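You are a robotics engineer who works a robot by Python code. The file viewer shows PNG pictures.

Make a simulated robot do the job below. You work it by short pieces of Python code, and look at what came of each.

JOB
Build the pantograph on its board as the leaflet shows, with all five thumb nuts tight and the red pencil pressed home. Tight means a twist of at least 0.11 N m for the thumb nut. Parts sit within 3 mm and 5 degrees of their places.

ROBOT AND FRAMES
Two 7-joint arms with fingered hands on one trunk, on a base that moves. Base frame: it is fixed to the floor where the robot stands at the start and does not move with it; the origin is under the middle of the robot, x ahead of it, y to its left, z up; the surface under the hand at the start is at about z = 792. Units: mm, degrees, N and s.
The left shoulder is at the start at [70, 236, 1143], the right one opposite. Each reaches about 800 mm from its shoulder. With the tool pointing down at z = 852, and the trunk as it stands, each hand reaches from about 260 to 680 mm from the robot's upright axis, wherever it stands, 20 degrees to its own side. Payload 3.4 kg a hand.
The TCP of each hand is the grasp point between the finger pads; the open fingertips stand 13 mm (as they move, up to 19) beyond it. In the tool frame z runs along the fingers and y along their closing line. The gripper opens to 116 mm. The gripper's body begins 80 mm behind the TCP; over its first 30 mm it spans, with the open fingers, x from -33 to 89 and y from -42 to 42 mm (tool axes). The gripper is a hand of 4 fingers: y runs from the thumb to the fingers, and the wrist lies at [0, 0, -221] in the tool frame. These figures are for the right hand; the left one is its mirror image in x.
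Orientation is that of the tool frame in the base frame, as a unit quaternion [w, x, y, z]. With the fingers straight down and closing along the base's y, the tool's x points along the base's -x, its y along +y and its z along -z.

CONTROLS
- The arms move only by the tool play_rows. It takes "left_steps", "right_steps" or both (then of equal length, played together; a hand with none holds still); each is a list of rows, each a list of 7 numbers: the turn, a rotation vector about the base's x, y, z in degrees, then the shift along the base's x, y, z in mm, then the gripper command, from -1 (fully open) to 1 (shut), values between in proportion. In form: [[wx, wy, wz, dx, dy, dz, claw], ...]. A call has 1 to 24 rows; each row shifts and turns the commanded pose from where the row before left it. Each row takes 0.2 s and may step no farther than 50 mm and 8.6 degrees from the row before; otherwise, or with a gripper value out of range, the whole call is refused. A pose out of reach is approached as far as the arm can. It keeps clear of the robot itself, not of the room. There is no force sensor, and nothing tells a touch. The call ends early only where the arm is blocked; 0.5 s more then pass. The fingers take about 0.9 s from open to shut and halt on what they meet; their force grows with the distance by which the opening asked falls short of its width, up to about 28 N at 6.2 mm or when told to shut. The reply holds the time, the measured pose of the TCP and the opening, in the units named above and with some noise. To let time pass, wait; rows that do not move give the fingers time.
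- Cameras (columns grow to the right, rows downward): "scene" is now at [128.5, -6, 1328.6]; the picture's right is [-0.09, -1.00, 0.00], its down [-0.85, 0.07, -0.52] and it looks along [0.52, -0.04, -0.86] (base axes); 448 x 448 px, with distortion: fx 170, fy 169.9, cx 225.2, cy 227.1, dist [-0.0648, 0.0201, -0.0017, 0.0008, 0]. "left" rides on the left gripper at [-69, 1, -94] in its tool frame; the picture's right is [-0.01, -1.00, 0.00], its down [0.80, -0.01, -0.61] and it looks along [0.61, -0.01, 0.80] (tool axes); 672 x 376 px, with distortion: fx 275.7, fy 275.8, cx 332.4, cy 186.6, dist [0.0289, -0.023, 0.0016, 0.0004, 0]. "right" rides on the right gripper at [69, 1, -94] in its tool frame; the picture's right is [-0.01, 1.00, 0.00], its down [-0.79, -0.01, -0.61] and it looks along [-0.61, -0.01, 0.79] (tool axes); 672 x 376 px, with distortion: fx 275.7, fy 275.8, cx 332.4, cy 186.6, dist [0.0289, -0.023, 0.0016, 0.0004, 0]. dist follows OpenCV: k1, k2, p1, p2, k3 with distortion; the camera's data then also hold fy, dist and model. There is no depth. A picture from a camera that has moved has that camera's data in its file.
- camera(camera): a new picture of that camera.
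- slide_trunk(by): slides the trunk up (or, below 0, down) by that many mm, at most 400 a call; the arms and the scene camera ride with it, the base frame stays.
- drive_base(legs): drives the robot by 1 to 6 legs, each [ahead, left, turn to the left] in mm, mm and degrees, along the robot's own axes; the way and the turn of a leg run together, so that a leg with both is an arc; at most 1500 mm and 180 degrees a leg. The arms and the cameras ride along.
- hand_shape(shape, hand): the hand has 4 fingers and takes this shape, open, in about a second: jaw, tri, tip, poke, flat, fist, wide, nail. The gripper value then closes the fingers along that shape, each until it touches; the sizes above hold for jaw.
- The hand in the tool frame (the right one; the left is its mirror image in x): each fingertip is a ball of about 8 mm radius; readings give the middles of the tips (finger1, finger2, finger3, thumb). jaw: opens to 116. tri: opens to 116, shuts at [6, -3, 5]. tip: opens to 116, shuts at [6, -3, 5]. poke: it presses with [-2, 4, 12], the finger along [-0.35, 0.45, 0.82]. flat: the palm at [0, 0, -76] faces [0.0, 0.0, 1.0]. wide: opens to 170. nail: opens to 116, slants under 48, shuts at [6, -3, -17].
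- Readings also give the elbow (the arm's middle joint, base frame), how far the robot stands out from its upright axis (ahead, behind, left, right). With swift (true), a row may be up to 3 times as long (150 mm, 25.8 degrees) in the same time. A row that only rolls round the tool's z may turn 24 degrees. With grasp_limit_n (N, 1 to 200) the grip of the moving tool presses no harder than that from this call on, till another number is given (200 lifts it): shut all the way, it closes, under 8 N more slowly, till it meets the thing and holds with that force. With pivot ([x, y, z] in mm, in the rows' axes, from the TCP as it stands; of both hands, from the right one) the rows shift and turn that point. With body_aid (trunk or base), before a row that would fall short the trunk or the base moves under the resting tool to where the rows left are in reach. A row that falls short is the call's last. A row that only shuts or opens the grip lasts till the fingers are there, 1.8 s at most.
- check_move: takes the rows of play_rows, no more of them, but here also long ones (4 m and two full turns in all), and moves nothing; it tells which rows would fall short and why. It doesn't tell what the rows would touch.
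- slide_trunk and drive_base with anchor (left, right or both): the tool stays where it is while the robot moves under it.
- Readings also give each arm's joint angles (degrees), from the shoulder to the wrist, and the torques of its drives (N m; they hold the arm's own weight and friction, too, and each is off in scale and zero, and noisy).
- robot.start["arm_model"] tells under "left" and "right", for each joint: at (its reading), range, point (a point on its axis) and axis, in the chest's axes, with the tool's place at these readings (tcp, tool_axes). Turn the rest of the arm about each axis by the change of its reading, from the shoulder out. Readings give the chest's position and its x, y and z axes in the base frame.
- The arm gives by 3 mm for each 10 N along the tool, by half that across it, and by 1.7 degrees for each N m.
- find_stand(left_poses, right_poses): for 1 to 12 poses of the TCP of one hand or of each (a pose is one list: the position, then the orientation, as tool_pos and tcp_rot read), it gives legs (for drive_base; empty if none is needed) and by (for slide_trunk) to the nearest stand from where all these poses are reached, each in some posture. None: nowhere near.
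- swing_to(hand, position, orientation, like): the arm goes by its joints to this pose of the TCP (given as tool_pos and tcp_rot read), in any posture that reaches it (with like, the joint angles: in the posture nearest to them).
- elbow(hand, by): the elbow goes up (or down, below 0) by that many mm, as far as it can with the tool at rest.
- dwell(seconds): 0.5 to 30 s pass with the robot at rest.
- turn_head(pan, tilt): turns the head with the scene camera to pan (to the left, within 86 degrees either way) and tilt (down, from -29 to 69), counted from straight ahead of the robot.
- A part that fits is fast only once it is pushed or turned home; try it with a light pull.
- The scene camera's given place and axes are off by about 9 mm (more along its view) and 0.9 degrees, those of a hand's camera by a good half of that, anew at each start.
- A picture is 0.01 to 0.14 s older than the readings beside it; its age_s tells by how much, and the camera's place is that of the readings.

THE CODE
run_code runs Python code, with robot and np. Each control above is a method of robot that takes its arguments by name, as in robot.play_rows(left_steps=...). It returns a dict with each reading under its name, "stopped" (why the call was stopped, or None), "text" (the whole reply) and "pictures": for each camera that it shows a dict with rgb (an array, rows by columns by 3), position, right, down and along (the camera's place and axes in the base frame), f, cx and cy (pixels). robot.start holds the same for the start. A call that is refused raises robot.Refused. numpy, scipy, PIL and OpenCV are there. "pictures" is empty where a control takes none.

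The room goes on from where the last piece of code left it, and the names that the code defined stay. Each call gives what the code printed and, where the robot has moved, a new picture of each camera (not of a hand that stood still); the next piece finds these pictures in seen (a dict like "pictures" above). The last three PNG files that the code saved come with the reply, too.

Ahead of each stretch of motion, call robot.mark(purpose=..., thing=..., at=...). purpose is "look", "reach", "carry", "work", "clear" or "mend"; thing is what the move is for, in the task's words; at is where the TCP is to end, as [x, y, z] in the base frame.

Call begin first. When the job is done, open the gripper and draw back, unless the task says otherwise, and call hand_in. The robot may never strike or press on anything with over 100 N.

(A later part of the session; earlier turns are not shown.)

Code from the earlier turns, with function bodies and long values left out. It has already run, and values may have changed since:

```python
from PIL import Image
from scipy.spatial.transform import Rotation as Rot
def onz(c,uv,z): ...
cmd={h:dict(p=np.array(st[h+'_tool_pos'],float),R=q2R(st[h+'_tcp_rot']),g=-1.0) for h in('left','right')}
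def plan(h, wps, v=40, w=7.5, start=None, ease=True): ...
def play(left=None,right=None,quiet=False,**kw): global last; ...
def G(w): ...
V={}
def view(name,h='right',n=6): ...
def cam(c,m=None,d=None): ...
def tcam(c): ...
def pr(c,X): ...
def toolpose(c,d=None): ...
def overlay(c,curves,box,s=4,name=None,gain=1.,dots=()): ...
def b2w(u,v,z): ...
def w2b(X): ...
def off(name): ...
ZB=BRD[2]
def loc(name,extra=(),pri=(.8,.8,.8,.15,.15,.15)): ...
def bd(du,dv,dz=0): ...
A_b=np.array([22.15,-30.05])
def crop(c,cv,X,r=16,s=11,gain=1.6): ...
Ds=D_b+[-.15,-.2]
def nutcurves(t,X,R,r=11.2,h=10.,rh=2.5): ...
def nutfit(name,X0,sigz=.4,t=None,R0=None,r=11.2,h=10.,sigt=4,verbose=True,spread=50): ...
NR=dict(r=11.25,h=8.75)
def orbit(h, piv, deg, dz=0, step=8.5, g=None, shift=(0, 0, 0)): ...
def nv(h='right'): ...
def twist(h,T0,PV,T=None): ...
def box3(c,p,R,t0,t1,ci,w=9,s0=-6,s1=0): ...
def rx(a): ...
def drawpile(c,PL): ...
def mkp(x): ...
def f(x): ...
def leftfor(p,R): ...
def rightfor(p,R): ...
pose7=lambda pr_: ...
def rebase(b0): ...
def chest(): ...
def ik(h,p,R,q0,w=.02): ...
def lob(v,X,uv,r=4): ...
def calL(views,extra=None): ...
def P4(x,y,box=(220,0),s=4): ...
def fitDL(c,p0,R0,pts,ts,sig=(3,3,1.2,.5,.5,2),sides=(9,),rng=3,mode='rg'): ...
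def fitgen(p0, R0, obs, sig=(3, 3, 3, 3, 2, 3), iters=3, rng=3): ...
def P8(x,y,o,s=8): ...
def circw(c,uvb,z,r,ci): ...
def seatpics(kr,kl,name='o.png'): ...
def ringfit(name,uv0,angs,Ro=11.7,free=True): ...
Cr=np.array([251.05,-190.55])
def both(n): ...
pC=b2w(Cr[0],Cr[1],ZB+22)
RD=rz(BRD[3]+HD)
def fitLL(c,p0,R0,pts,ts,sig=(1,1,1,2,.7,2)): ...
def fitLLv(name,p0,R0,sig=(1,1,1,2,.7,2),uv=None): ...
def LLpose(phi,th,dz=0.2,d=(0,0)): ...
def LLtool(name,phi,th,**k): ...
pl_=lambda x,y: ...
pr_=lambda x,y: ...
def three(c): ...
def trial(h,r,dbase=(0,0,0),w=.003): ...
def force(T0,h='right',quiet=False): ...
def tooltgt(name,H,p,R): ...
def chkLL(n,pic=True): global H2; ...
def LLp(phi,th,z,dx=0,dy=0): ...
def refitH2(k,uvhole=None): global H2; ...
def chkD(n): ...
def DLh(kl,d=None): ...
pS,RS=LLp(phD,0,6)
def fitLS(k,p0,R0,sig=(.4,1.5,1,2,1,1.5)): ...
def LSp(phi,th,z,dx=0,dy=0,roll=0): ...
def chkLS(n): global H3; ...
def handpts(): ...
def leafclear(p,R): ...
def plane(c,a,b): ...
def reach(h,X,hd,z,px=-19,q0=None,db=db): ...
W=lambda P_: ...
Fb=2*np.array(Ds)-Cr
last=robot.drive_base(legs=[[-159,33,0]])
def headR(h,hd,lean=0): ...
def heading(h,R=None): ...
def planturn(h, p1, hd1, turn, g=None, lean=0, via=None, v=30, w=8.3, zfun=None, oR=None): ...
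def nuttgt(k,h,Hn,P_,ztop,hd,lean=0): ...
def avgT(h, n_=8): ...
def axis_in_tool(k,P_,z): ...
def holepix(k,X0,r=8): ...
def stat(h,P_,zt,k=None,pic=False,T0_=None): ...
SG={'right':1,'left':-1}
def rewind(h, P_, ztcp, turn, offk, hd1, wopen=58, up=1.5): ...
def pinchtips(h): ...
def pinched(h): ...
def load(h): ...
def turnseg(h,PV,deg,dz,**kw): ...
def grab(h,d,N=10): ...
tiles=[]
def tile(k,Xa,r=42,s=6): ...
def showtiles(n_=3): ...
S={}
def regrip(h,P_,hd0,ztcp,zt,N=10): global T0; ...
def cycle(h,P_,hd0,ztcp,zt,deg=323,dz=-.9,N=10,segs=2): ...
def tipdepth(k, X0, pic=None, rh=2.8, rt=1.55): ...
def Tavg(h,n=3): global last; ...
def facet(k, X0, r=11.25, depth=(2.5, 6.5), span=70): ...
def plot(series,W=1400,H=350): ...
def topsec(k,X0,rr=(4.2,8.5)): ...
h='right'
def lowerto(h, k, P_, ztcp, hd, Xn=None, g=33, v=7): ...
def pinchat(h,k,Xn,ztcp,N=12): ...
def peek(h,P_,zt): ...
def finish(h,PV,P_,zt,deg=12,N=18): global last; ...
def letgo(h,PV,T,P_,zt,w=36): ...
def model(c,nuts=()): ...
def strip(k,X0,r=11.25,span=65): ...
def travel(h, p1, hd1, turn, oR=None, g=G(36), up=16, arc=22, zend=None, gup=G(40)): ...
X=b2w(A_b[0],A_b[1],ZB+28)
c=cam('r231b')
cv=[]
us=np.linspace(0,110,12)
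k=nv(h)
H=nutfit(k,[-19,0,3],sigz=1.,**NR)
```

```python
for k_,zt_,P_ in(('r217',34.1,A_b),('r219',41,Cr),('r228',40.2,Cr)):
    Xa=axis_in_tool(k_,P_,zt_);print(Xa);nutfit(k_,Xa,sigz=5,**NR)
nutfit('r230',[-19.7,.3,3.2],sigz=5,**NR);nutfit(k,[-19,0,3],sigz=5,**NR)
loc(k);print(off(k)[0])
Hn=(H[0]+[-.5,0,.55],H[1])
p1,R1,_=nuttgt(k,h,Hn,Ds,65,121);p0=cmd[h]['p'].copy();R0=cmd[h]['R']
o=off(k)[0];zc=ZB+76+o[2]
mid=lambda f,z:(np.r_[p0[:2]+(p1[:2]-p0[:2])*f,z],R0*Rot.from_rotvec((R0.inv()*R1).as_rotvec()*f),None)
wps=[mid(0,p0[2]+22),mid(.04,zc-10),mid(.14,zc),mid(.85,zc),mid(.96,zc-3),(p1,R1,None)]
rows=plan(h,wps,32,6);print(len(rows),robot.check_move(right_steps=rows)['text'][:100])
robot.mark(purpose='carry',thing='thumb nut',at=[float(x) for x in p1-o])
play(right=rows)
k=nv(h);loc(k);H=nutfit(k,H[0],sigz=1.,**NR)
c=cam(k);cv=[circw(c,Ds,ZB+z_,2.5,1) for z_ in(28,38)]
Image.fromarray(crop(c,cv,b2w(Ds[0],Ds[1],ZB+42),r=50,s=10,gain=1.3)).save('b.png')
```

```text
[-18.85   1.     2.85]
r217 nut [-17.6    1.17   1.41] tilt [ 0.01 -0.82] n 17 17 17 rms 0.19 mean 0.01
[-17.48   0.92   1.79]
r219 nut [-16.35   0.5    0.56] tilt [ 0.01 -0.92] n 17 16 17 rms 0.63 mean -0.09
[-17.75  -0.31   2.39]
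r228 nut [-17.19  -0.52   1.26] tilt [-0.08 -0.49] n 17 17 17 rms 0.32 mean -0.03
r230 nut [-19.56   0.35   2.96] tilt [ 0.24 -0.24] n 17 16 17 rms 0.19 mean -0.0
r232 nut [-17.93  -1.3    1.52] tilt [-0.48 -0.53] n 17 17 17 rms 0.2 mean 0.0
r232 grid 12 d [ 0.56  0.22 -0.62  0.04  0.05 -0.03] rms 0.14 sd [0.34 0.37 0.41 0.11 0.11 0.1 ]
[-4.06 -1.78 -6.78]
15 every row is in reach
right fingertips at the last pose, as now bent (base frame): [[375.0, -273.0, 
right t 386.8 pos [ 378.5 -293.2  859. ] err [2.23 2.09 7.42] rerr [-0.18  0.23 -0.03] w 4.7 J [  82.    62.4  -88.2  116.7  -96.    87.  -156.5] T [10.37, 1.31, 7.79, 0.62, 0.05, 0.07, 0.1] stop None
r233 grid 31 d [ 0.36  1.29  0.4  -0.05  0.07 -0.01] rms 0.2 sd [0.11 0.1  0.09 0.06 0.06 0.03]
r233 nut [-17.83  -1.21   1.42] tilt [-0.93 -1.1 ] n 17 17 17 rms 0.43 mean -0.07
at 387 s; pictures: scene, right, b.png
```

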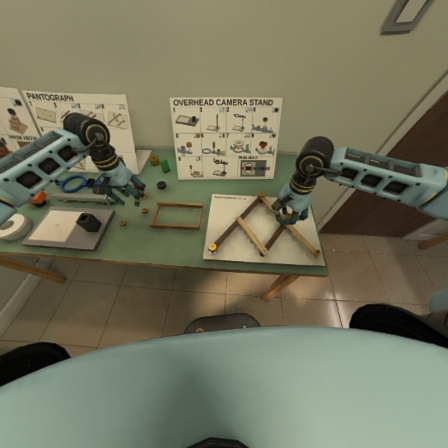

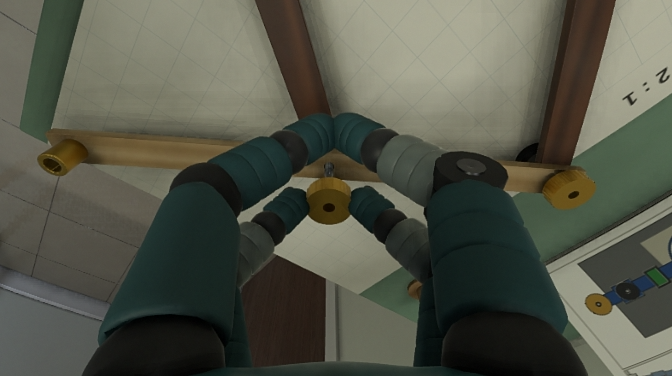

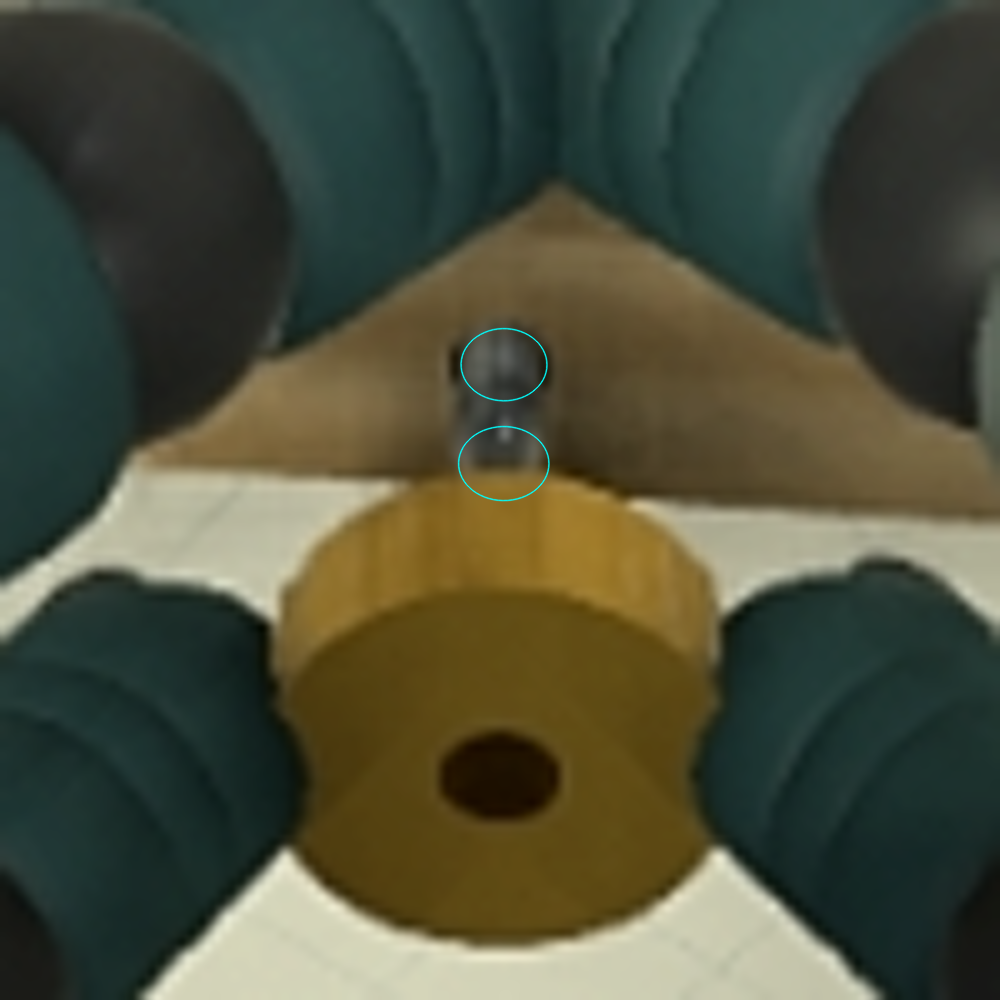

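```python
def nutnow(h,P_,X0,bias=1.1,k=None):
    k=k or nv(h);loc(k);H=nutfit(k,X0,sigz=5,verbose=False,**NR);t=tcam(k);d=H[0]-t['position'];X=H[0]+d/d[2]*bias
    tp,tR=toolpose(V[k]);w=w2b(tp+tR.apply(X))-np.r_[P_,ZB];ax=tR.apply(H[1].apply([0,0,1]))
    print('  ',k,'nut in tool',X.round(2),'top vs stud',w.round(2),'lean',np.degrees(ax[:2]).round(1),'TCP %.2f'%(tp[2]-ZB),'T',last[h+'_joint torques'],pinchtips(h));tile(k,X)
    return k,X,w
def nutstep(h,w,ztop,rowz=5,gain=1.,dead=.25):
    e=-w[:2]*gain if np.hypot(*w[:2])>dead else np.zeros(2);d=bd(e[0],e[1],ztop-w[2]);n_=int(np.ceil(abs(d[2])/rowz))
    rows=[[0,0,0,*map(float,d[:2]*(i==0)),float(d[2]/n_),cmd[h]['g']] for i in range(n_)];play(**{h:rows},quiet=True)
tiles.clear()
k,X,w=nutnow(h,Ds,H[0],k=k)
nutstep(h,w,52.5)
k,X,w=nutnow(h,Ds,X);showtiles()
```

```text
r233 grid 31 d [ 0.36  1.29  0.4  -0.05  0.07 -0.01] rms 0.2 sd [0.11 0.1  0.09 0.06 0.06 0.03]
   r233 nut in tool [-18.71  -1.23   2.41] top vs stud [-0.94  0.91 65.48] lean [-0.2 -1.2] TCP 67.82 T [10.37, 1.31, 7.79, 0.62, 0.05, 0.07, 0.1] [[-19.4, -17.8, 4.0], [-18.5, 15.1, 4.0]]
r234 grid 31 d [ 0.26  0.44 -0.06 -0.01  0.05 -0.02] rms 0.21 sd [0.12 0.09 0.09 0.07 0.07 0.03]
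   r234 nut in tool [-18.96  -1.23   2.7 ] top vs stud [-0.41 -0.71 51.78] lean [-0.1 -0.9] TCP 54.41 T [9.71, 1.96, 7.55, 0.71, -0.08, -0.07, 0.1] [[-19.4, -17.8, 4.0], [-18.5, 15.1, 4.0]]
at 388 s; pictures: scene, right, o.png
```

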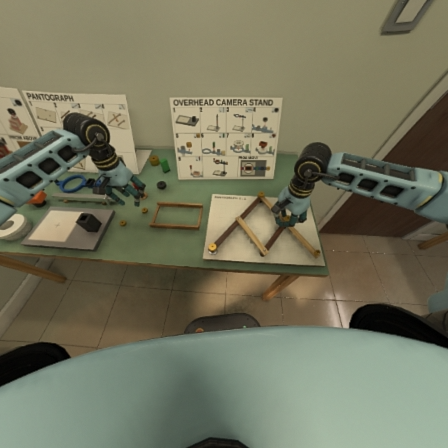

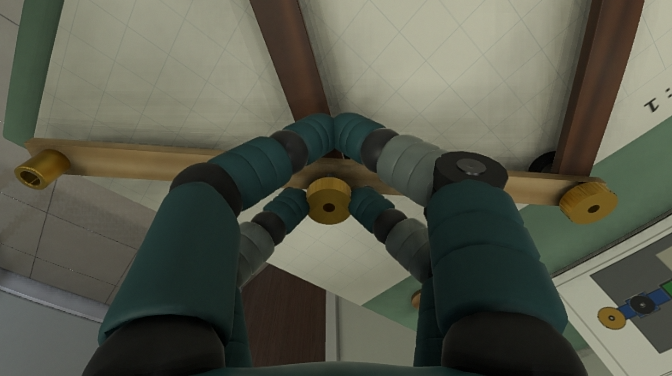

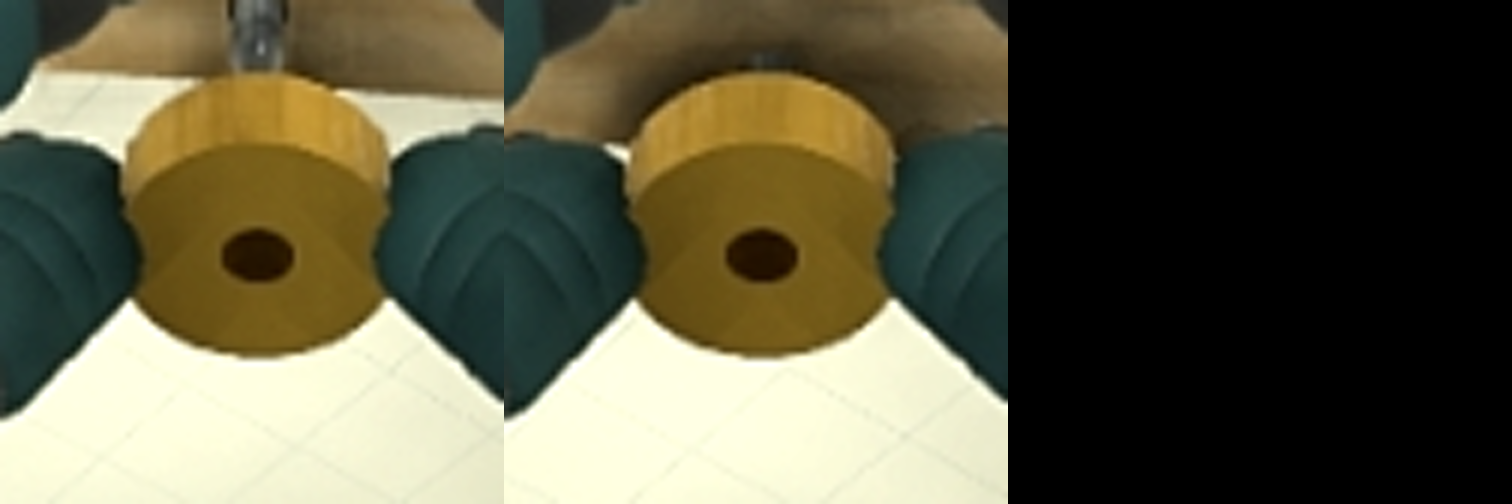

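```python
T0=np.array(last[h+'_joint torques']);Xp=X.copy()
for zt_ in(48,44.8):
    nutstep(h,w,zt_,rowz=1.7,gain=.6 if zt_>46 else 0)
    k,X,w=nutnow(h,Ds,X);f=load(h);print('    F',f[:3].round(1))
    if X[2]<Xp[2]-.9 or w[2]>zt_+1.5 or abs(f[2])>5: break
showtiles()
```

```text
r235 grid 30 d [ 0.06  0.53  0.26 -0.03  0.06  0.08] rms 0.21 sd [0.12 0.09 0.09 0.07 0.08 0.04]
   r235 nut in tool [-18.98  -1.24   2.72] top vs stud [-0.49 -0.56 48.67] lean [-0.2 -1. ] TCP 51.33 T [9.64, 2.59, 7.59, 0.72, -0.06, -0.09, 0.11] [[-19.4, -17.8, 4.0], [-18.5, 15.1, 4.0]]
    F [ 1.5  1.7 -0.2]
r236 grid 31 d [-0.13  1.33  0.11  0.    0.08 -0.05] rms 0.22 sd [0.11 0.08 0.08 0.07 0.07 0.03]
   r236 nut in tool [-19.    -1.32   2.73] top vs stud [ 0.35 -0.5  44.94] lean [ 0.3 -1.7] TCP 47.61 T [9.35, 2.14, 7.61, 0.75, -0.13, -0.07, 0.13] [[-19.4, -17.8, 4.0], [-18.5, 15.1, 4.0]]
    F [0.7 0.4 0.3]
at 390 s; pictures: scene, right, o.png
```

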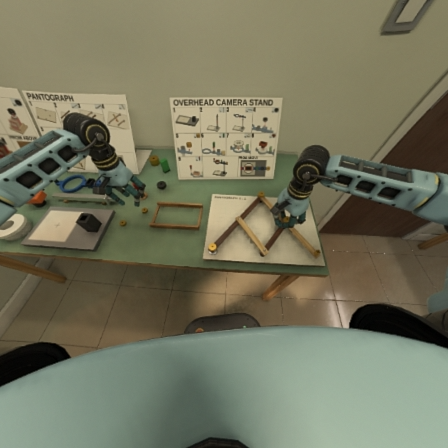

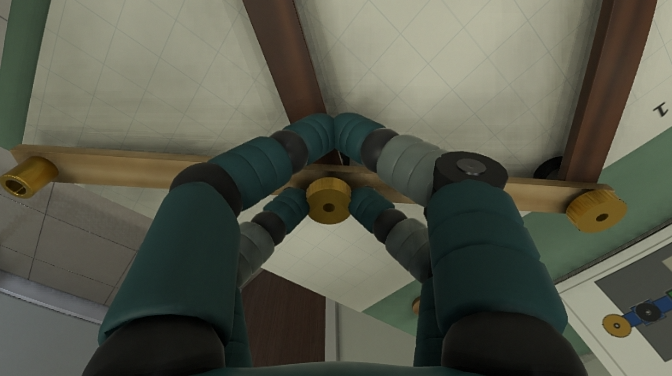

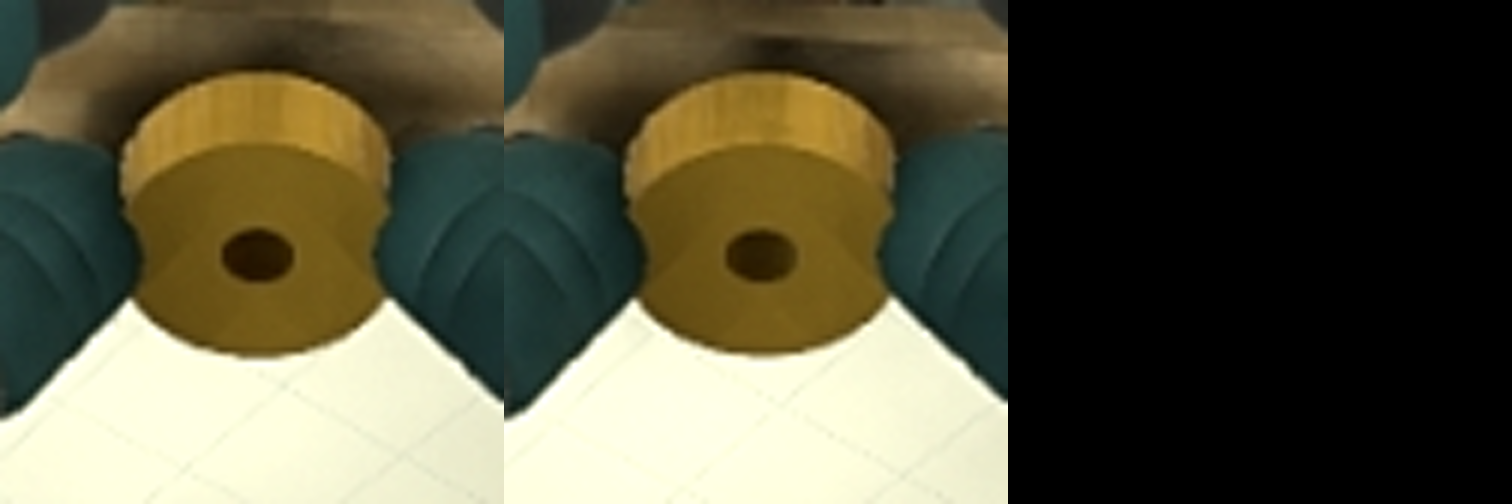

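```python
nutstep(h,w,42.0,rowz=1.5,gain=0)
k,X,w=nutnow(h,Ds,X);f=load(h);print('    F',f[:3].round(1),tipdepth(k,X))
showtiles()
```

```text
r237 grid 30 d [-0.02  0.95  0.25 -0.05  0.11 -0.01] rms 0.23 sd [0.11 0.08 0.08 0.07 0.07 0.03]
   r237 nut in tool [-19.08  -1.18   2.21] top vs stud [ 0.41 -0.35 42.51] lean [ 0.2 -1. ] TCP 44.63 T [8.98, 1.4, 6.33, 0.43, 0.01, -0.09, 0.13] [[-19.4, -17.8, 4.0], [-18.5, 15.1, 4.0]]
    F [-1.9 -1.5  3.3] (5.1, array([328.68, 208.13]), (8.7, 11.5), array([-19.11,  -1.14,   2.21]))
at 391 s; pictures: scene, right, o.png
```

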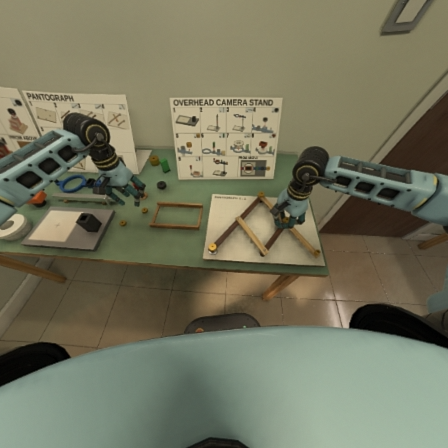

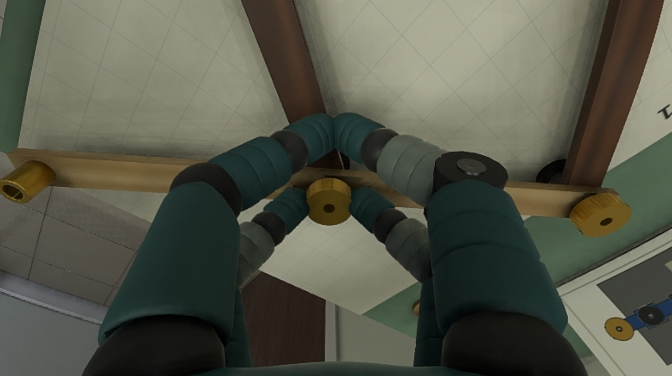

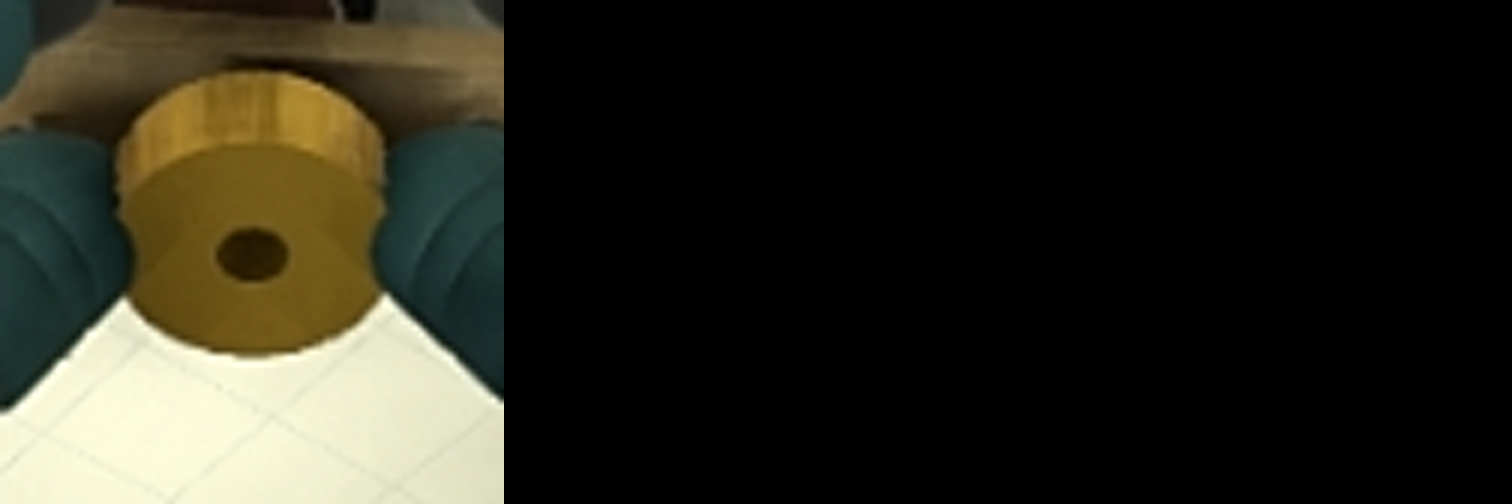

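```python
robot.mark(purpose='work',thing='thumb nut',at=[float(x) for x in last['right_tool_pos']])
PV=np.array([X[0],X[1],0.]);zt_=42.5
for i in range(3):
    ok=turnseg(h,PV,107,-.35);zt_-=.24;k,z=peek(h,Ds,zt_)
    if not ok: break
showtiles()
```

```text
seg hd 14 J7 -56 z 44.2 Fz 0.1 dT567 [-0.29  0.06  0.01] [[-19.4, -17.8, 4.0], [-18.5, 15.1, 4.0]] ok
r238 grid 34 d [ 0.93  1.   -0.37  0.01 -0.09 -0.01] rms 0.24 sd [0.06 0.08 0.07 0.05 0.05 0.02]
    r238 top 43.00 TCP 44.23 axis [-18.4  -1.3   2. ] hole [328.67 208.19] [-18.9  -1.1   2. ] tip 4.3 T567 [-0.37, -0.01, 0.11]
  seg hd -93 J7 50 z 44.1 Fz 0.4 dT567 [-0.17  0.17  0.05] [[-19.4, -17.8, 4.0], [-18.5, 15.1, 4.0]] ok
r239 grid 27 d [ 0.9   0.19  0.21 -0.13 -0.03  0.06] rms 0.25 sd [0.1  0.06 0.12 0.06 0.08 0.03]
    r239 top 41.93 TCP 44.02 axis [-19.5  -1.2   2.1] hole [328.94 208.71] [-19.3  -1.    2.1] tip 4.6 T567 [-0.25, 0.1, 0.15]
  seg hd 160 J7 163 z 43.8 Fz 0.7 dT567 [0.4  0.22 0.04] [[-19.4, -17.8, 4.0], [-18.5, 15.1, 4.0]] ok
r240 grid 30 d [ 0.26  0.72 -0.26 -0.    0.01  0.03] rms 0.24 sd [0.07 0.09 0.09 0.05 0.06 0.03]
    r240 top 41.95 TCP 43.55 axis [-19.1  -0.3   1.8] hole [328.83 209.02] [-19.3  -1.1   1.8] tip 5.0 T567 [0.32, 0.15, 0.14]
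at 400 s; pictures: scene, right, o.png
```

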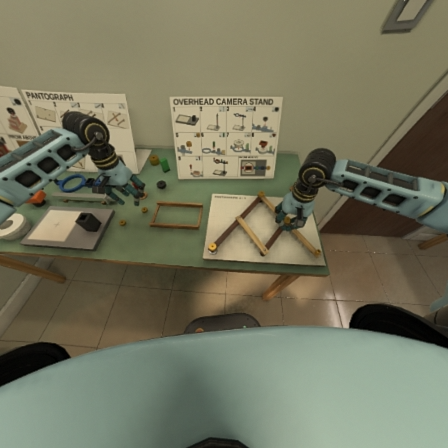

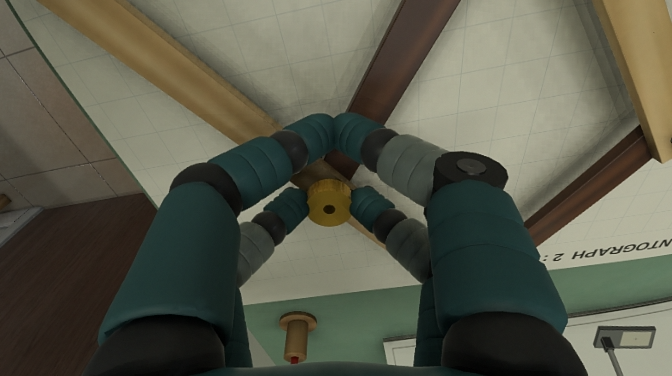

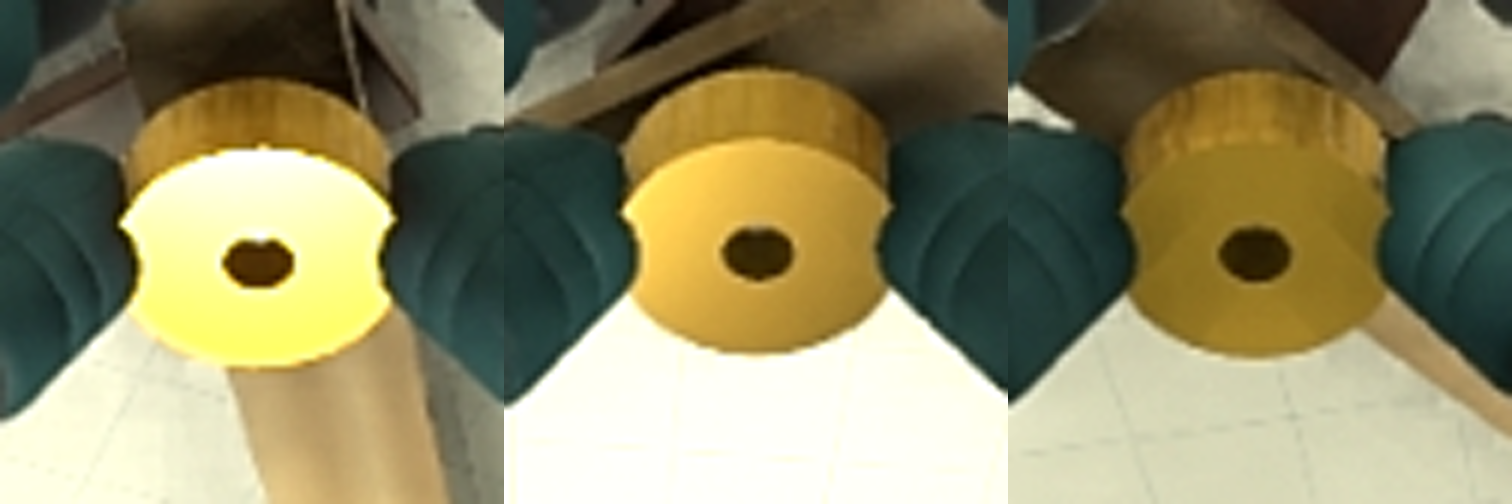

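```python
S['off']=off('r236');tiles.clear()
def stroke2(h,P_,hd0,zt,N=12,deg=321,segs=2,dz=-.9,thr=.2):
    PV=regrip(h,P_,hd0,zt+2.0 if zt>40.4 else 42.4,zt,N)
    if PV is None: return None
    for i in range(segs):
        ok=turnseg(h,PV,deg/segs,dz/segs);zt=max(40.1,zt-.8*deg/segs/360);k,z=peek(h,P_,zt)
        if not ok: return None
        if abs(last[h+'_joint torques'][6])>thr: print('  twist up');break
    return PV
PV=stroke2(h,Ds,121,41.9)
showtiles()
```

```text
r241 grid 33 d [-0.18  0.33  0.36 -0.05 -0.    0.01] rms 0.23 sd [0.11 0.08 0.08 0.06 0.07 0.03]
r241 hd 121 J7 -157 axis in tool [-18.95  -0.28   2.39] hole px [330.2 208.2] top 42.34 side [-0.1  -0.09] TCP 44.35 
    F [0. 0. 0.] T [-0.01, -0.03, 0.14] tips [[-19.2, 24.3, 3.7], [-19.0, -23.5, 3.9]]
  pinch [[-19.3, -16.9, 3.5], [-19.5, 16.7, 4.7]] z 44.2 ok
  seg hd -40 J7 -4 z 44.3 Fz -1.3 dT567 [-0.08  0.16 -0.03] [[-19.3, -16.6, 4.3], [-19.1, 15.5, 4.1]] ok
r242 grid 33 d [ 0.44  0.95  0.63 -0.03 -0.05 -0.05] rms 0.25 sd [0.08 0.06 0.1  0.04 0.06 0.02]
    r242 top 43.10 TCP 44.47 axis [-19.   -0.5   2.9] hole [331.25 208.8 ] [-20.2   0.1   2.9] tip 3.85 T567 [-0.09, 0.13, 0.11]
  seg hd 160 J7 163 z 43.6 Fz -0.6 dT567 [ 0.05  0.09 -0.02] [[-18.9, -15.6, 3.9], [-19.1, 15.5, 4.1]] ok
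r243 grid 28 d [-0.19  0.46  0.1  -0.04  0.03  0.02] rms 0.21 sd [0.07 0.09 0.09 0.05 0.06 0.03]
    r243 top 42.18 TCP 44.44 axis [-19.5   0.4   3.1] hole [331.45 208.62] [-20.3   0.2   3.1] tip 5.05 T567 [0.04, 0.06, 0.12]
at 420 s; pictures: scene, o.png
```

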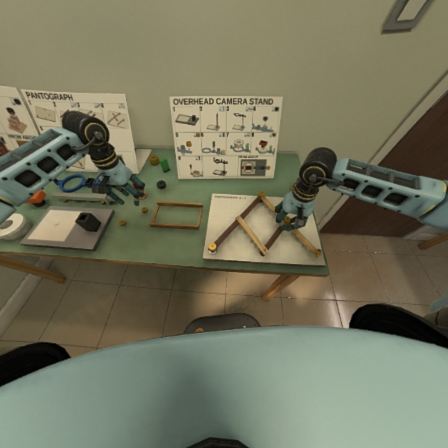

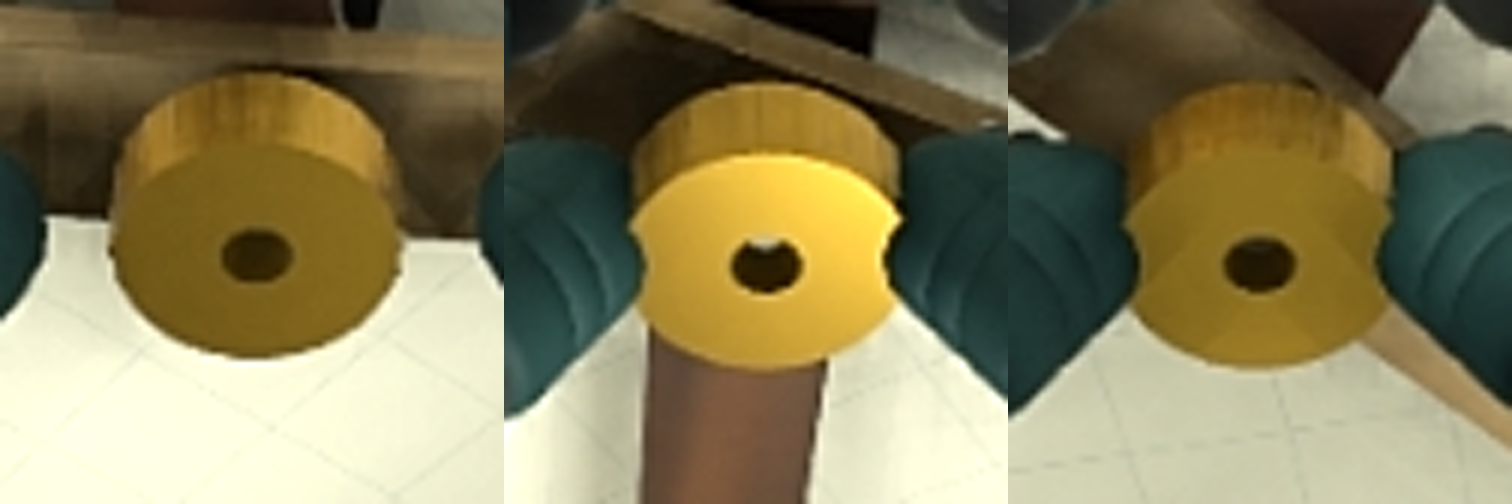

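```python
PV=stroke2(h,Ds,121,41.2,dz=-1.3)
showtiles()
```

```text
r244 grid 33 d [ 0.57  0.76 -0.54 -0.11 -0.01 -0.03] rms 0.22 sd [0.1  0.08 0.08 0.06 0.06 0.03]
r244 hd 121 J7 -157 axis in tool [-18.33   0.01   3.29] hole px [330.8 205.7] top 41.44 side [-0.11 -0.1 ] TCP 44.55 
    F [0. 0. 0.] T [0.18, 0.03, 0.08] tips [[-18.4, 22.5, 4.2], [-18.4, -23.0, 4.1]]
  pinch [[-18.8, -17.1, 3.0], [-19.7, 15.8, 4.6]] z 42.6 ok
  seg hd -40 J7 -4 z 42.3 Fz -2.7 dT567 [0.01 0.24 0.04] [[-18.8, -17.1, 3.0], [-19.7, 15.8, 4.6]] ok
r245 grid 31 d [ 0.26  0.29  0.14 -0.03  0.01  0.  ] rms 0.26 sd [0.08 0.06 0.11 0.04 0.06 0.02]
    r245 top 42.28 TCP 42.57 axis [-18.1  -1.1   1.8] hole [329.93 208.43] [-18.9  -0.6   1.8] tip 3.1 T567 [0.19, 0.27, 0.12]
  seg hd 160 J7 163 z 44.0 Fz 0.8 dT567 [-0.47  0.05  0.03] [[-18.8, -17.1, 3.0], [-19.7, 15.8, 4.6]] ok
r246 grid 30 d [-0.45  0.72 -0.02  0.01 -0.01 -0.03] rms 0.22 sd [0.07 0.08 0.09 0.05 0.06 0.03]
    r246 top 42.80 TCP 43.86 axis [-18.4  -0.    3.4] hole [330.45 208.16] [-20.2  -0.3   3.4] tip 2.85 T567 [-0.29, 0.08, 0.11]
at 438 s; pictures: scene, o.png
```

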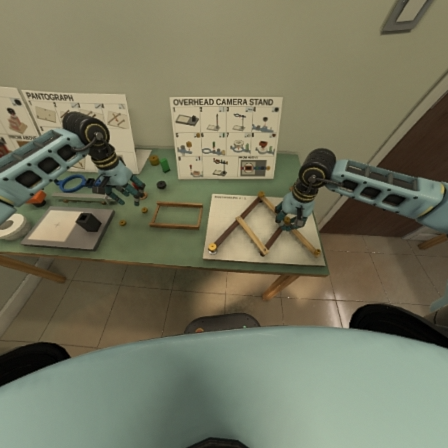

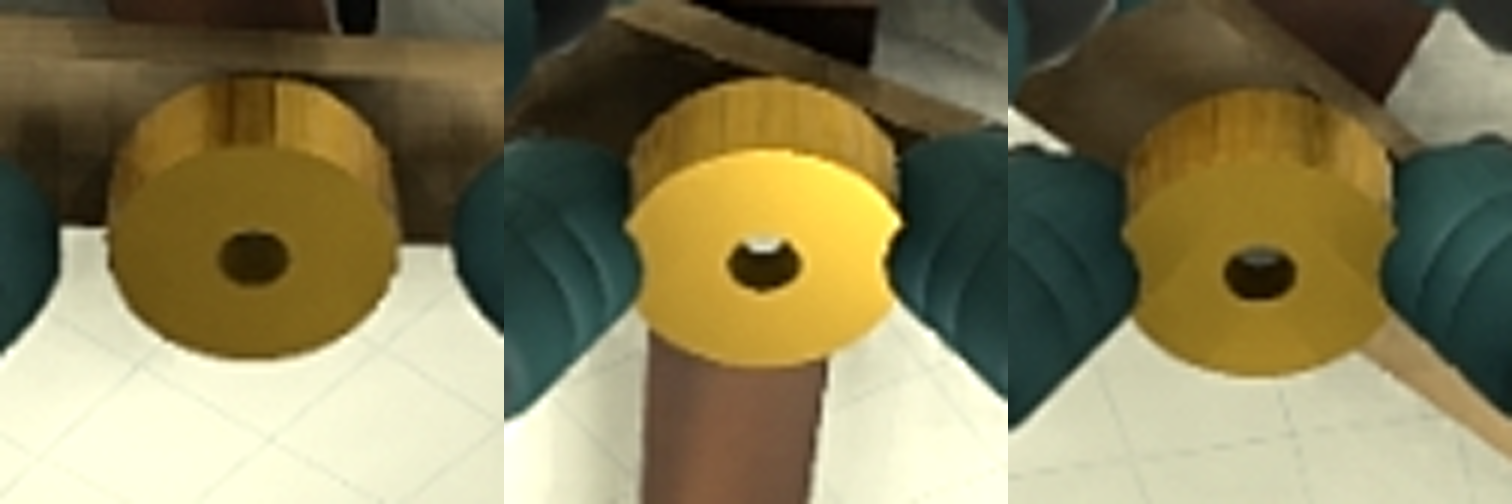

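```python
def laststroke(h,P_,hd0,zt,parts,N=14,thr=.22):
    PV=regrip(h,P_,hd0,42.5,zt,N)
    if PV is None: return None
    for deg in parts:
        ok=turnseg(h,PV,deg,-deg/400);k,z=peek(h,P_,40.2)
        if not ok: return None
        if abs(last[h+'_joint torques'][6])>thr: print('  twist up');break
    return PV
PV=laststroke(h,Ds,121,40.7,[127,59,59,42])
showtiles()
```

```text
r247 grid 31 d [-0.28  0.44  0.13 -0.02  0.01 -0.03] rms 0.22 sd [0.11 0.09 0.08 0.06 0.07 0.03]
r247 hd 121 J7 -156 axis in tool [-18.77   0.27   3.56] hole px [331.6 205.9] top 40.90 side [-0. -0.] TCP 44.12 
    F [0. 0. 0.] T [0.0, 0.01, 0.1] tips [[-18.8, 25.9, 4.2], [-18.3, -25.4, 4.8]]
  pinch [[-19.1, -16.4, 3.9], [-19.3, 16.6, 4.1]] z 42.2 ok
  seg hd -6 J7 -36 z 41.4 Fz -2.5 dT567 [0.73 0.53 0.1 ] [[-19.5, -15.0, 3.7], [-19.3, 16.6, 4.1]] ok
r248 grid 32 d [ 0.78  0.88  0.56  0.05 -0.1   0.05] rms 0.28 sd [0.07 0.08 0.08 0.05 0.06 0.03]
    r248 top 42.58 TCP 42.50 axis [-20.5   0.1   2.3] hole [333.23 212.76] [-22.2   1.    2.3] tip 2.55 T567 [0.73, 0.54, 0.2]
  seg hd -65 J7 22 z 42.6 Fz -0.5 dT567 [ 2.71 -0.21 -0.07] [[-19.5, -15.0, 3.7], [-18.1, 14.6, 3.1]] NOT OK
r249 grid 31 d [ 0.64  0.21  0.35 -0.08 -0.04 -0.05] rms 0.25 sd [0.08 0.06 0.09 0.05 0.06 0.03]
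    r249 top 42.55 TCP 42.56 axis [-22.5   0.6   2.4] hole [331.72 215.76] [-24.2   0.2   2.4] tip 2.35 T567 [2.71, -0.2, 0.03]
at 450 s; pictures: scene, right, o.png
```

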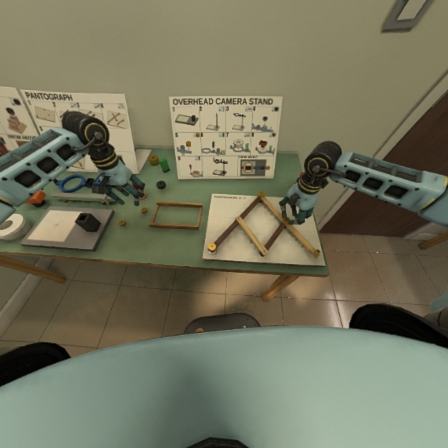

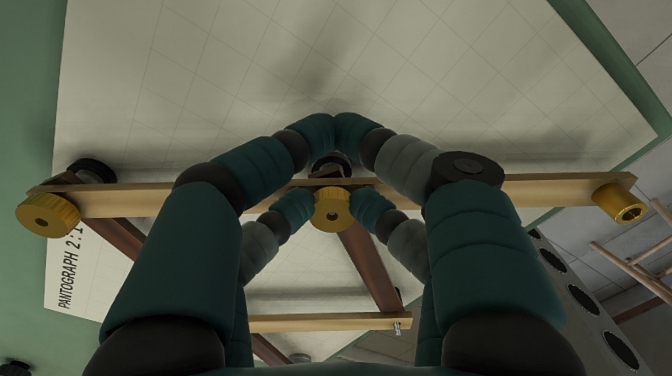

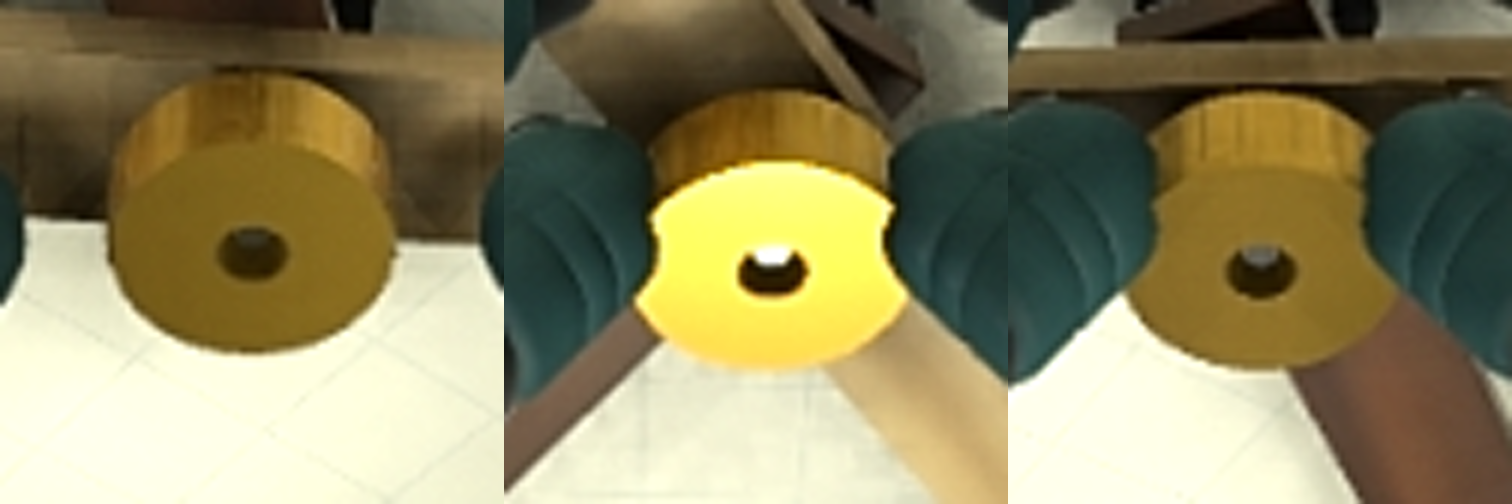

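```python
robot.mark(purpose='work',thing='thumb nut',at=[float(x) for x in last['right_tool_pos']])
play(right=[[0,0,0,0,0,0,G(34)]],quiet=True);T0=Tavg(h,2);print(T0.round(2))
k,z=peek(h,Ds,40.2)
c=cam(k);cv=box3(c,pS,RS,-290,10,1)+[circw(c,Ds,ZB+40.2,11.25,2),circw(c,Cr,ZB+40.2,11.25,2),circw(c,Fb,ZB+43,7,2)]
Image.fromarray(overlay(c,cv,(0,100,672,376),2.9,gain=1.3)).save('a.png');tiles.clear()
```

```text
[ 9.53  2.87  7.11  0.36 -0.22  0.06  0.06]
r250 grid 26 d [ 1.31  0.18 -0.1  -0.06 -0.08 -0.06] rms 0.26 sd [0.11 0.07 0.09 0.06 0.08 0.03]
    r250 top 42.01 TCP 42.87 axis [-18.9  -0.    2.8] hole [330.2  208.79] [-20.   -0.4   2.8] tip 2.55 T567 [-0.2, 0.08, 0.11]
at 452 s; pictures: scene, right, a.png
```

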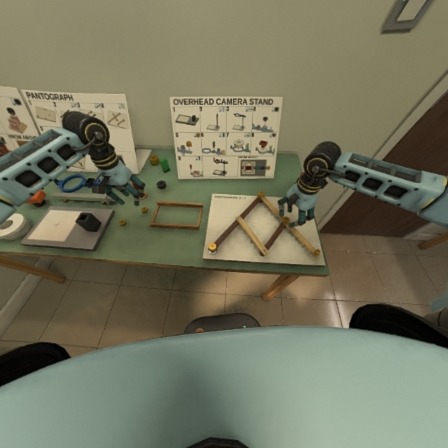

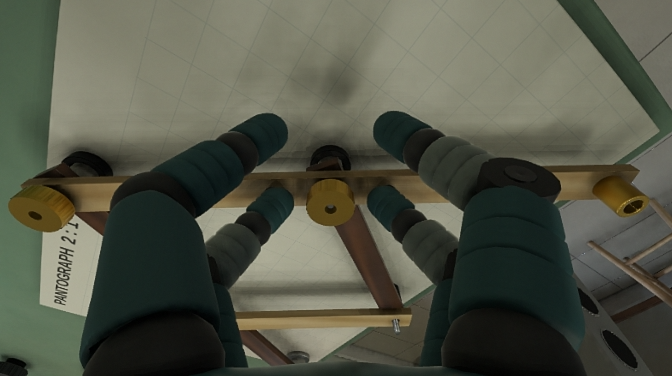

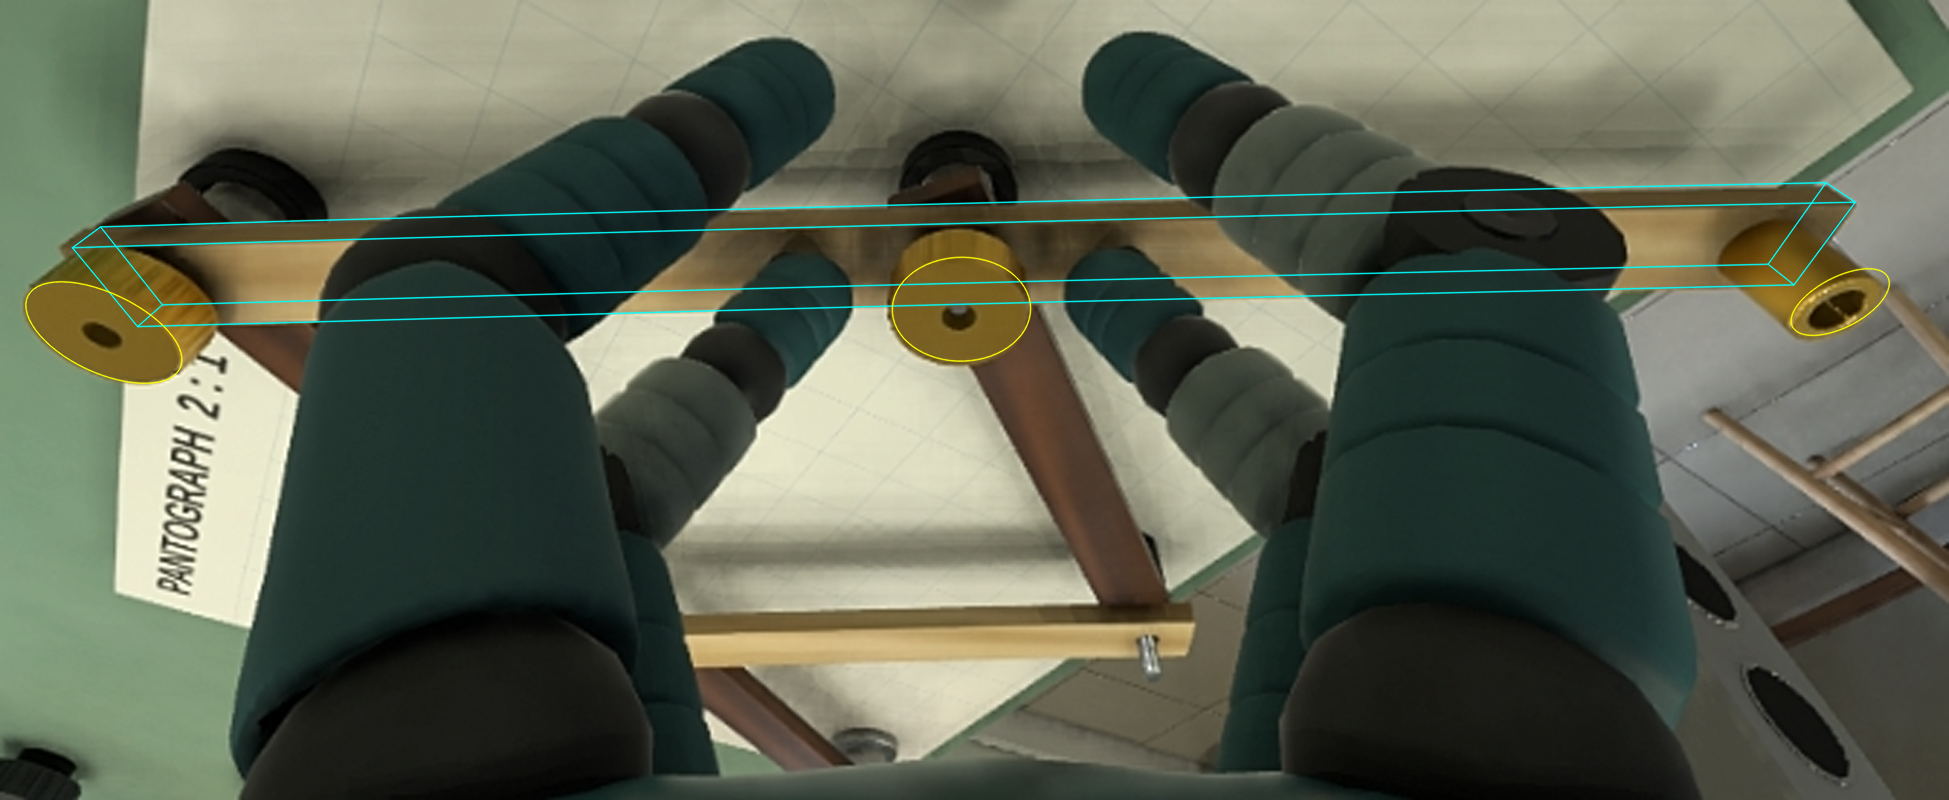

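```python
def tighten(h,k,P_,Xn,N=18,steps=(8,7,6),goal=.21):
    PV=pinchat(h,k,np.array(Xn),42.4,N)
    if PV is None: return None,None,None
    ks=[peek(h,P_,40.2)[0]];T=None
    for deg in steps:
        play(**{h:orbit(h,PV,-deg)},quiet=True);T=Tavg(h,2);tw=twist(h,T0,PV,T);print('J7',last[h+'_joint angles'][6],'twist',tw.round(2),pinchtips(h));ks.append(peek(h,P_,40.2)[0])
        Xh=tipdepth(ks[-1],axis_in_tool(ks[-1],P_,40.2))[3]
        if tw[3]>goal or not pinched(h) or np.hypot(*tw[:2])>5: break
    Image.fromarray(np.vstack([strip(k_,np.array([-19*SG[h],0,2.3])) for k_ in ks])).save('a.png')
    return PV,T,ks
PV,T,ks=tighten(h,k,Ds,[-20.1,-.4,2.6]);showtiles(4 if len(tiles)<4 else 3)
```

```text
pinch [[-18.7, -16.2, 3.8], [-20.0, 16.9, 2.7]] z 41.3 ok
r251 grid 28 d [ 1.01  0.06  0.32 -0.01 -0.1  -0.02] rms 0.26 sd [0.09 0.06 0.09 0.05 0.07 0.03]
    r251 top 41.71 TCP 41.86 axis [-18.    0.3   1.7] hole [332.36 208.37] [-18.9   0.6   1.7] tip 2.4 T567 [0.12, -0.02, 0.15]
J7 29.8 twist [ 0.53 -0.3  -2.89  0.02] [[-18.7, -16.2, 3.8], [-20.0, 16.9, 2.7]]
r252 grid 26 d [ 0.83  0.52 -0.36  0.06 -0.1  -0.06] rms 0.25 sd [0.11 0.07 0.09 0.05 0.08 0.03]
    r252 top 41.75 TCP 42.15 axis [-18.2   0.6   2. ] hole [332.2  208.32] [-19.1   0.5   2. ] tip 2.4 T567 [-0.1, 0.04, 0.09]
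J7 36.5 twist [ 0.13 -0.22 -3.23  0.08] [[-19.2, -14.9, 3.9], [-20.0, 16.9, 2.7]]
r253 grid 27 d [ 0.48 -0.4   0.37 -0.01 -0.09  0.06] rms 0.28 sd [0.1  0.07 0.09 0.06 0.08 0.03]
    r253 top 41.26 TCP 42.30 axis [-18.4   0.2   2.2] hole [332.6  207.65] [-18.8   0.7   2.2] tip 2.55 T567 [-0.18, 0.04, 0.12]
J7 42.9 twist [-0.06 -0.54 -1.77  0.17] [[-19.2, -14.9, 3.9], [-20.0, 16.9, 2.7]]
r254 grid 25 d [ 0.74  0.14 -0.55 -0.08 -0.   -0.  ] rms 0.27 sd [0.1  0.07 0.11 0.07 0.08 0.04]
    r254 top 40.91 TCP 42.06 axis [-18.1   0.2   1.9] hole [332.58 206.91] [-18.1   0.7   1.9] tip 2.5 T567 [-0.07, 0.01, 0.22]
at 464 s; pictures: scene, right, a.png, o.png
```

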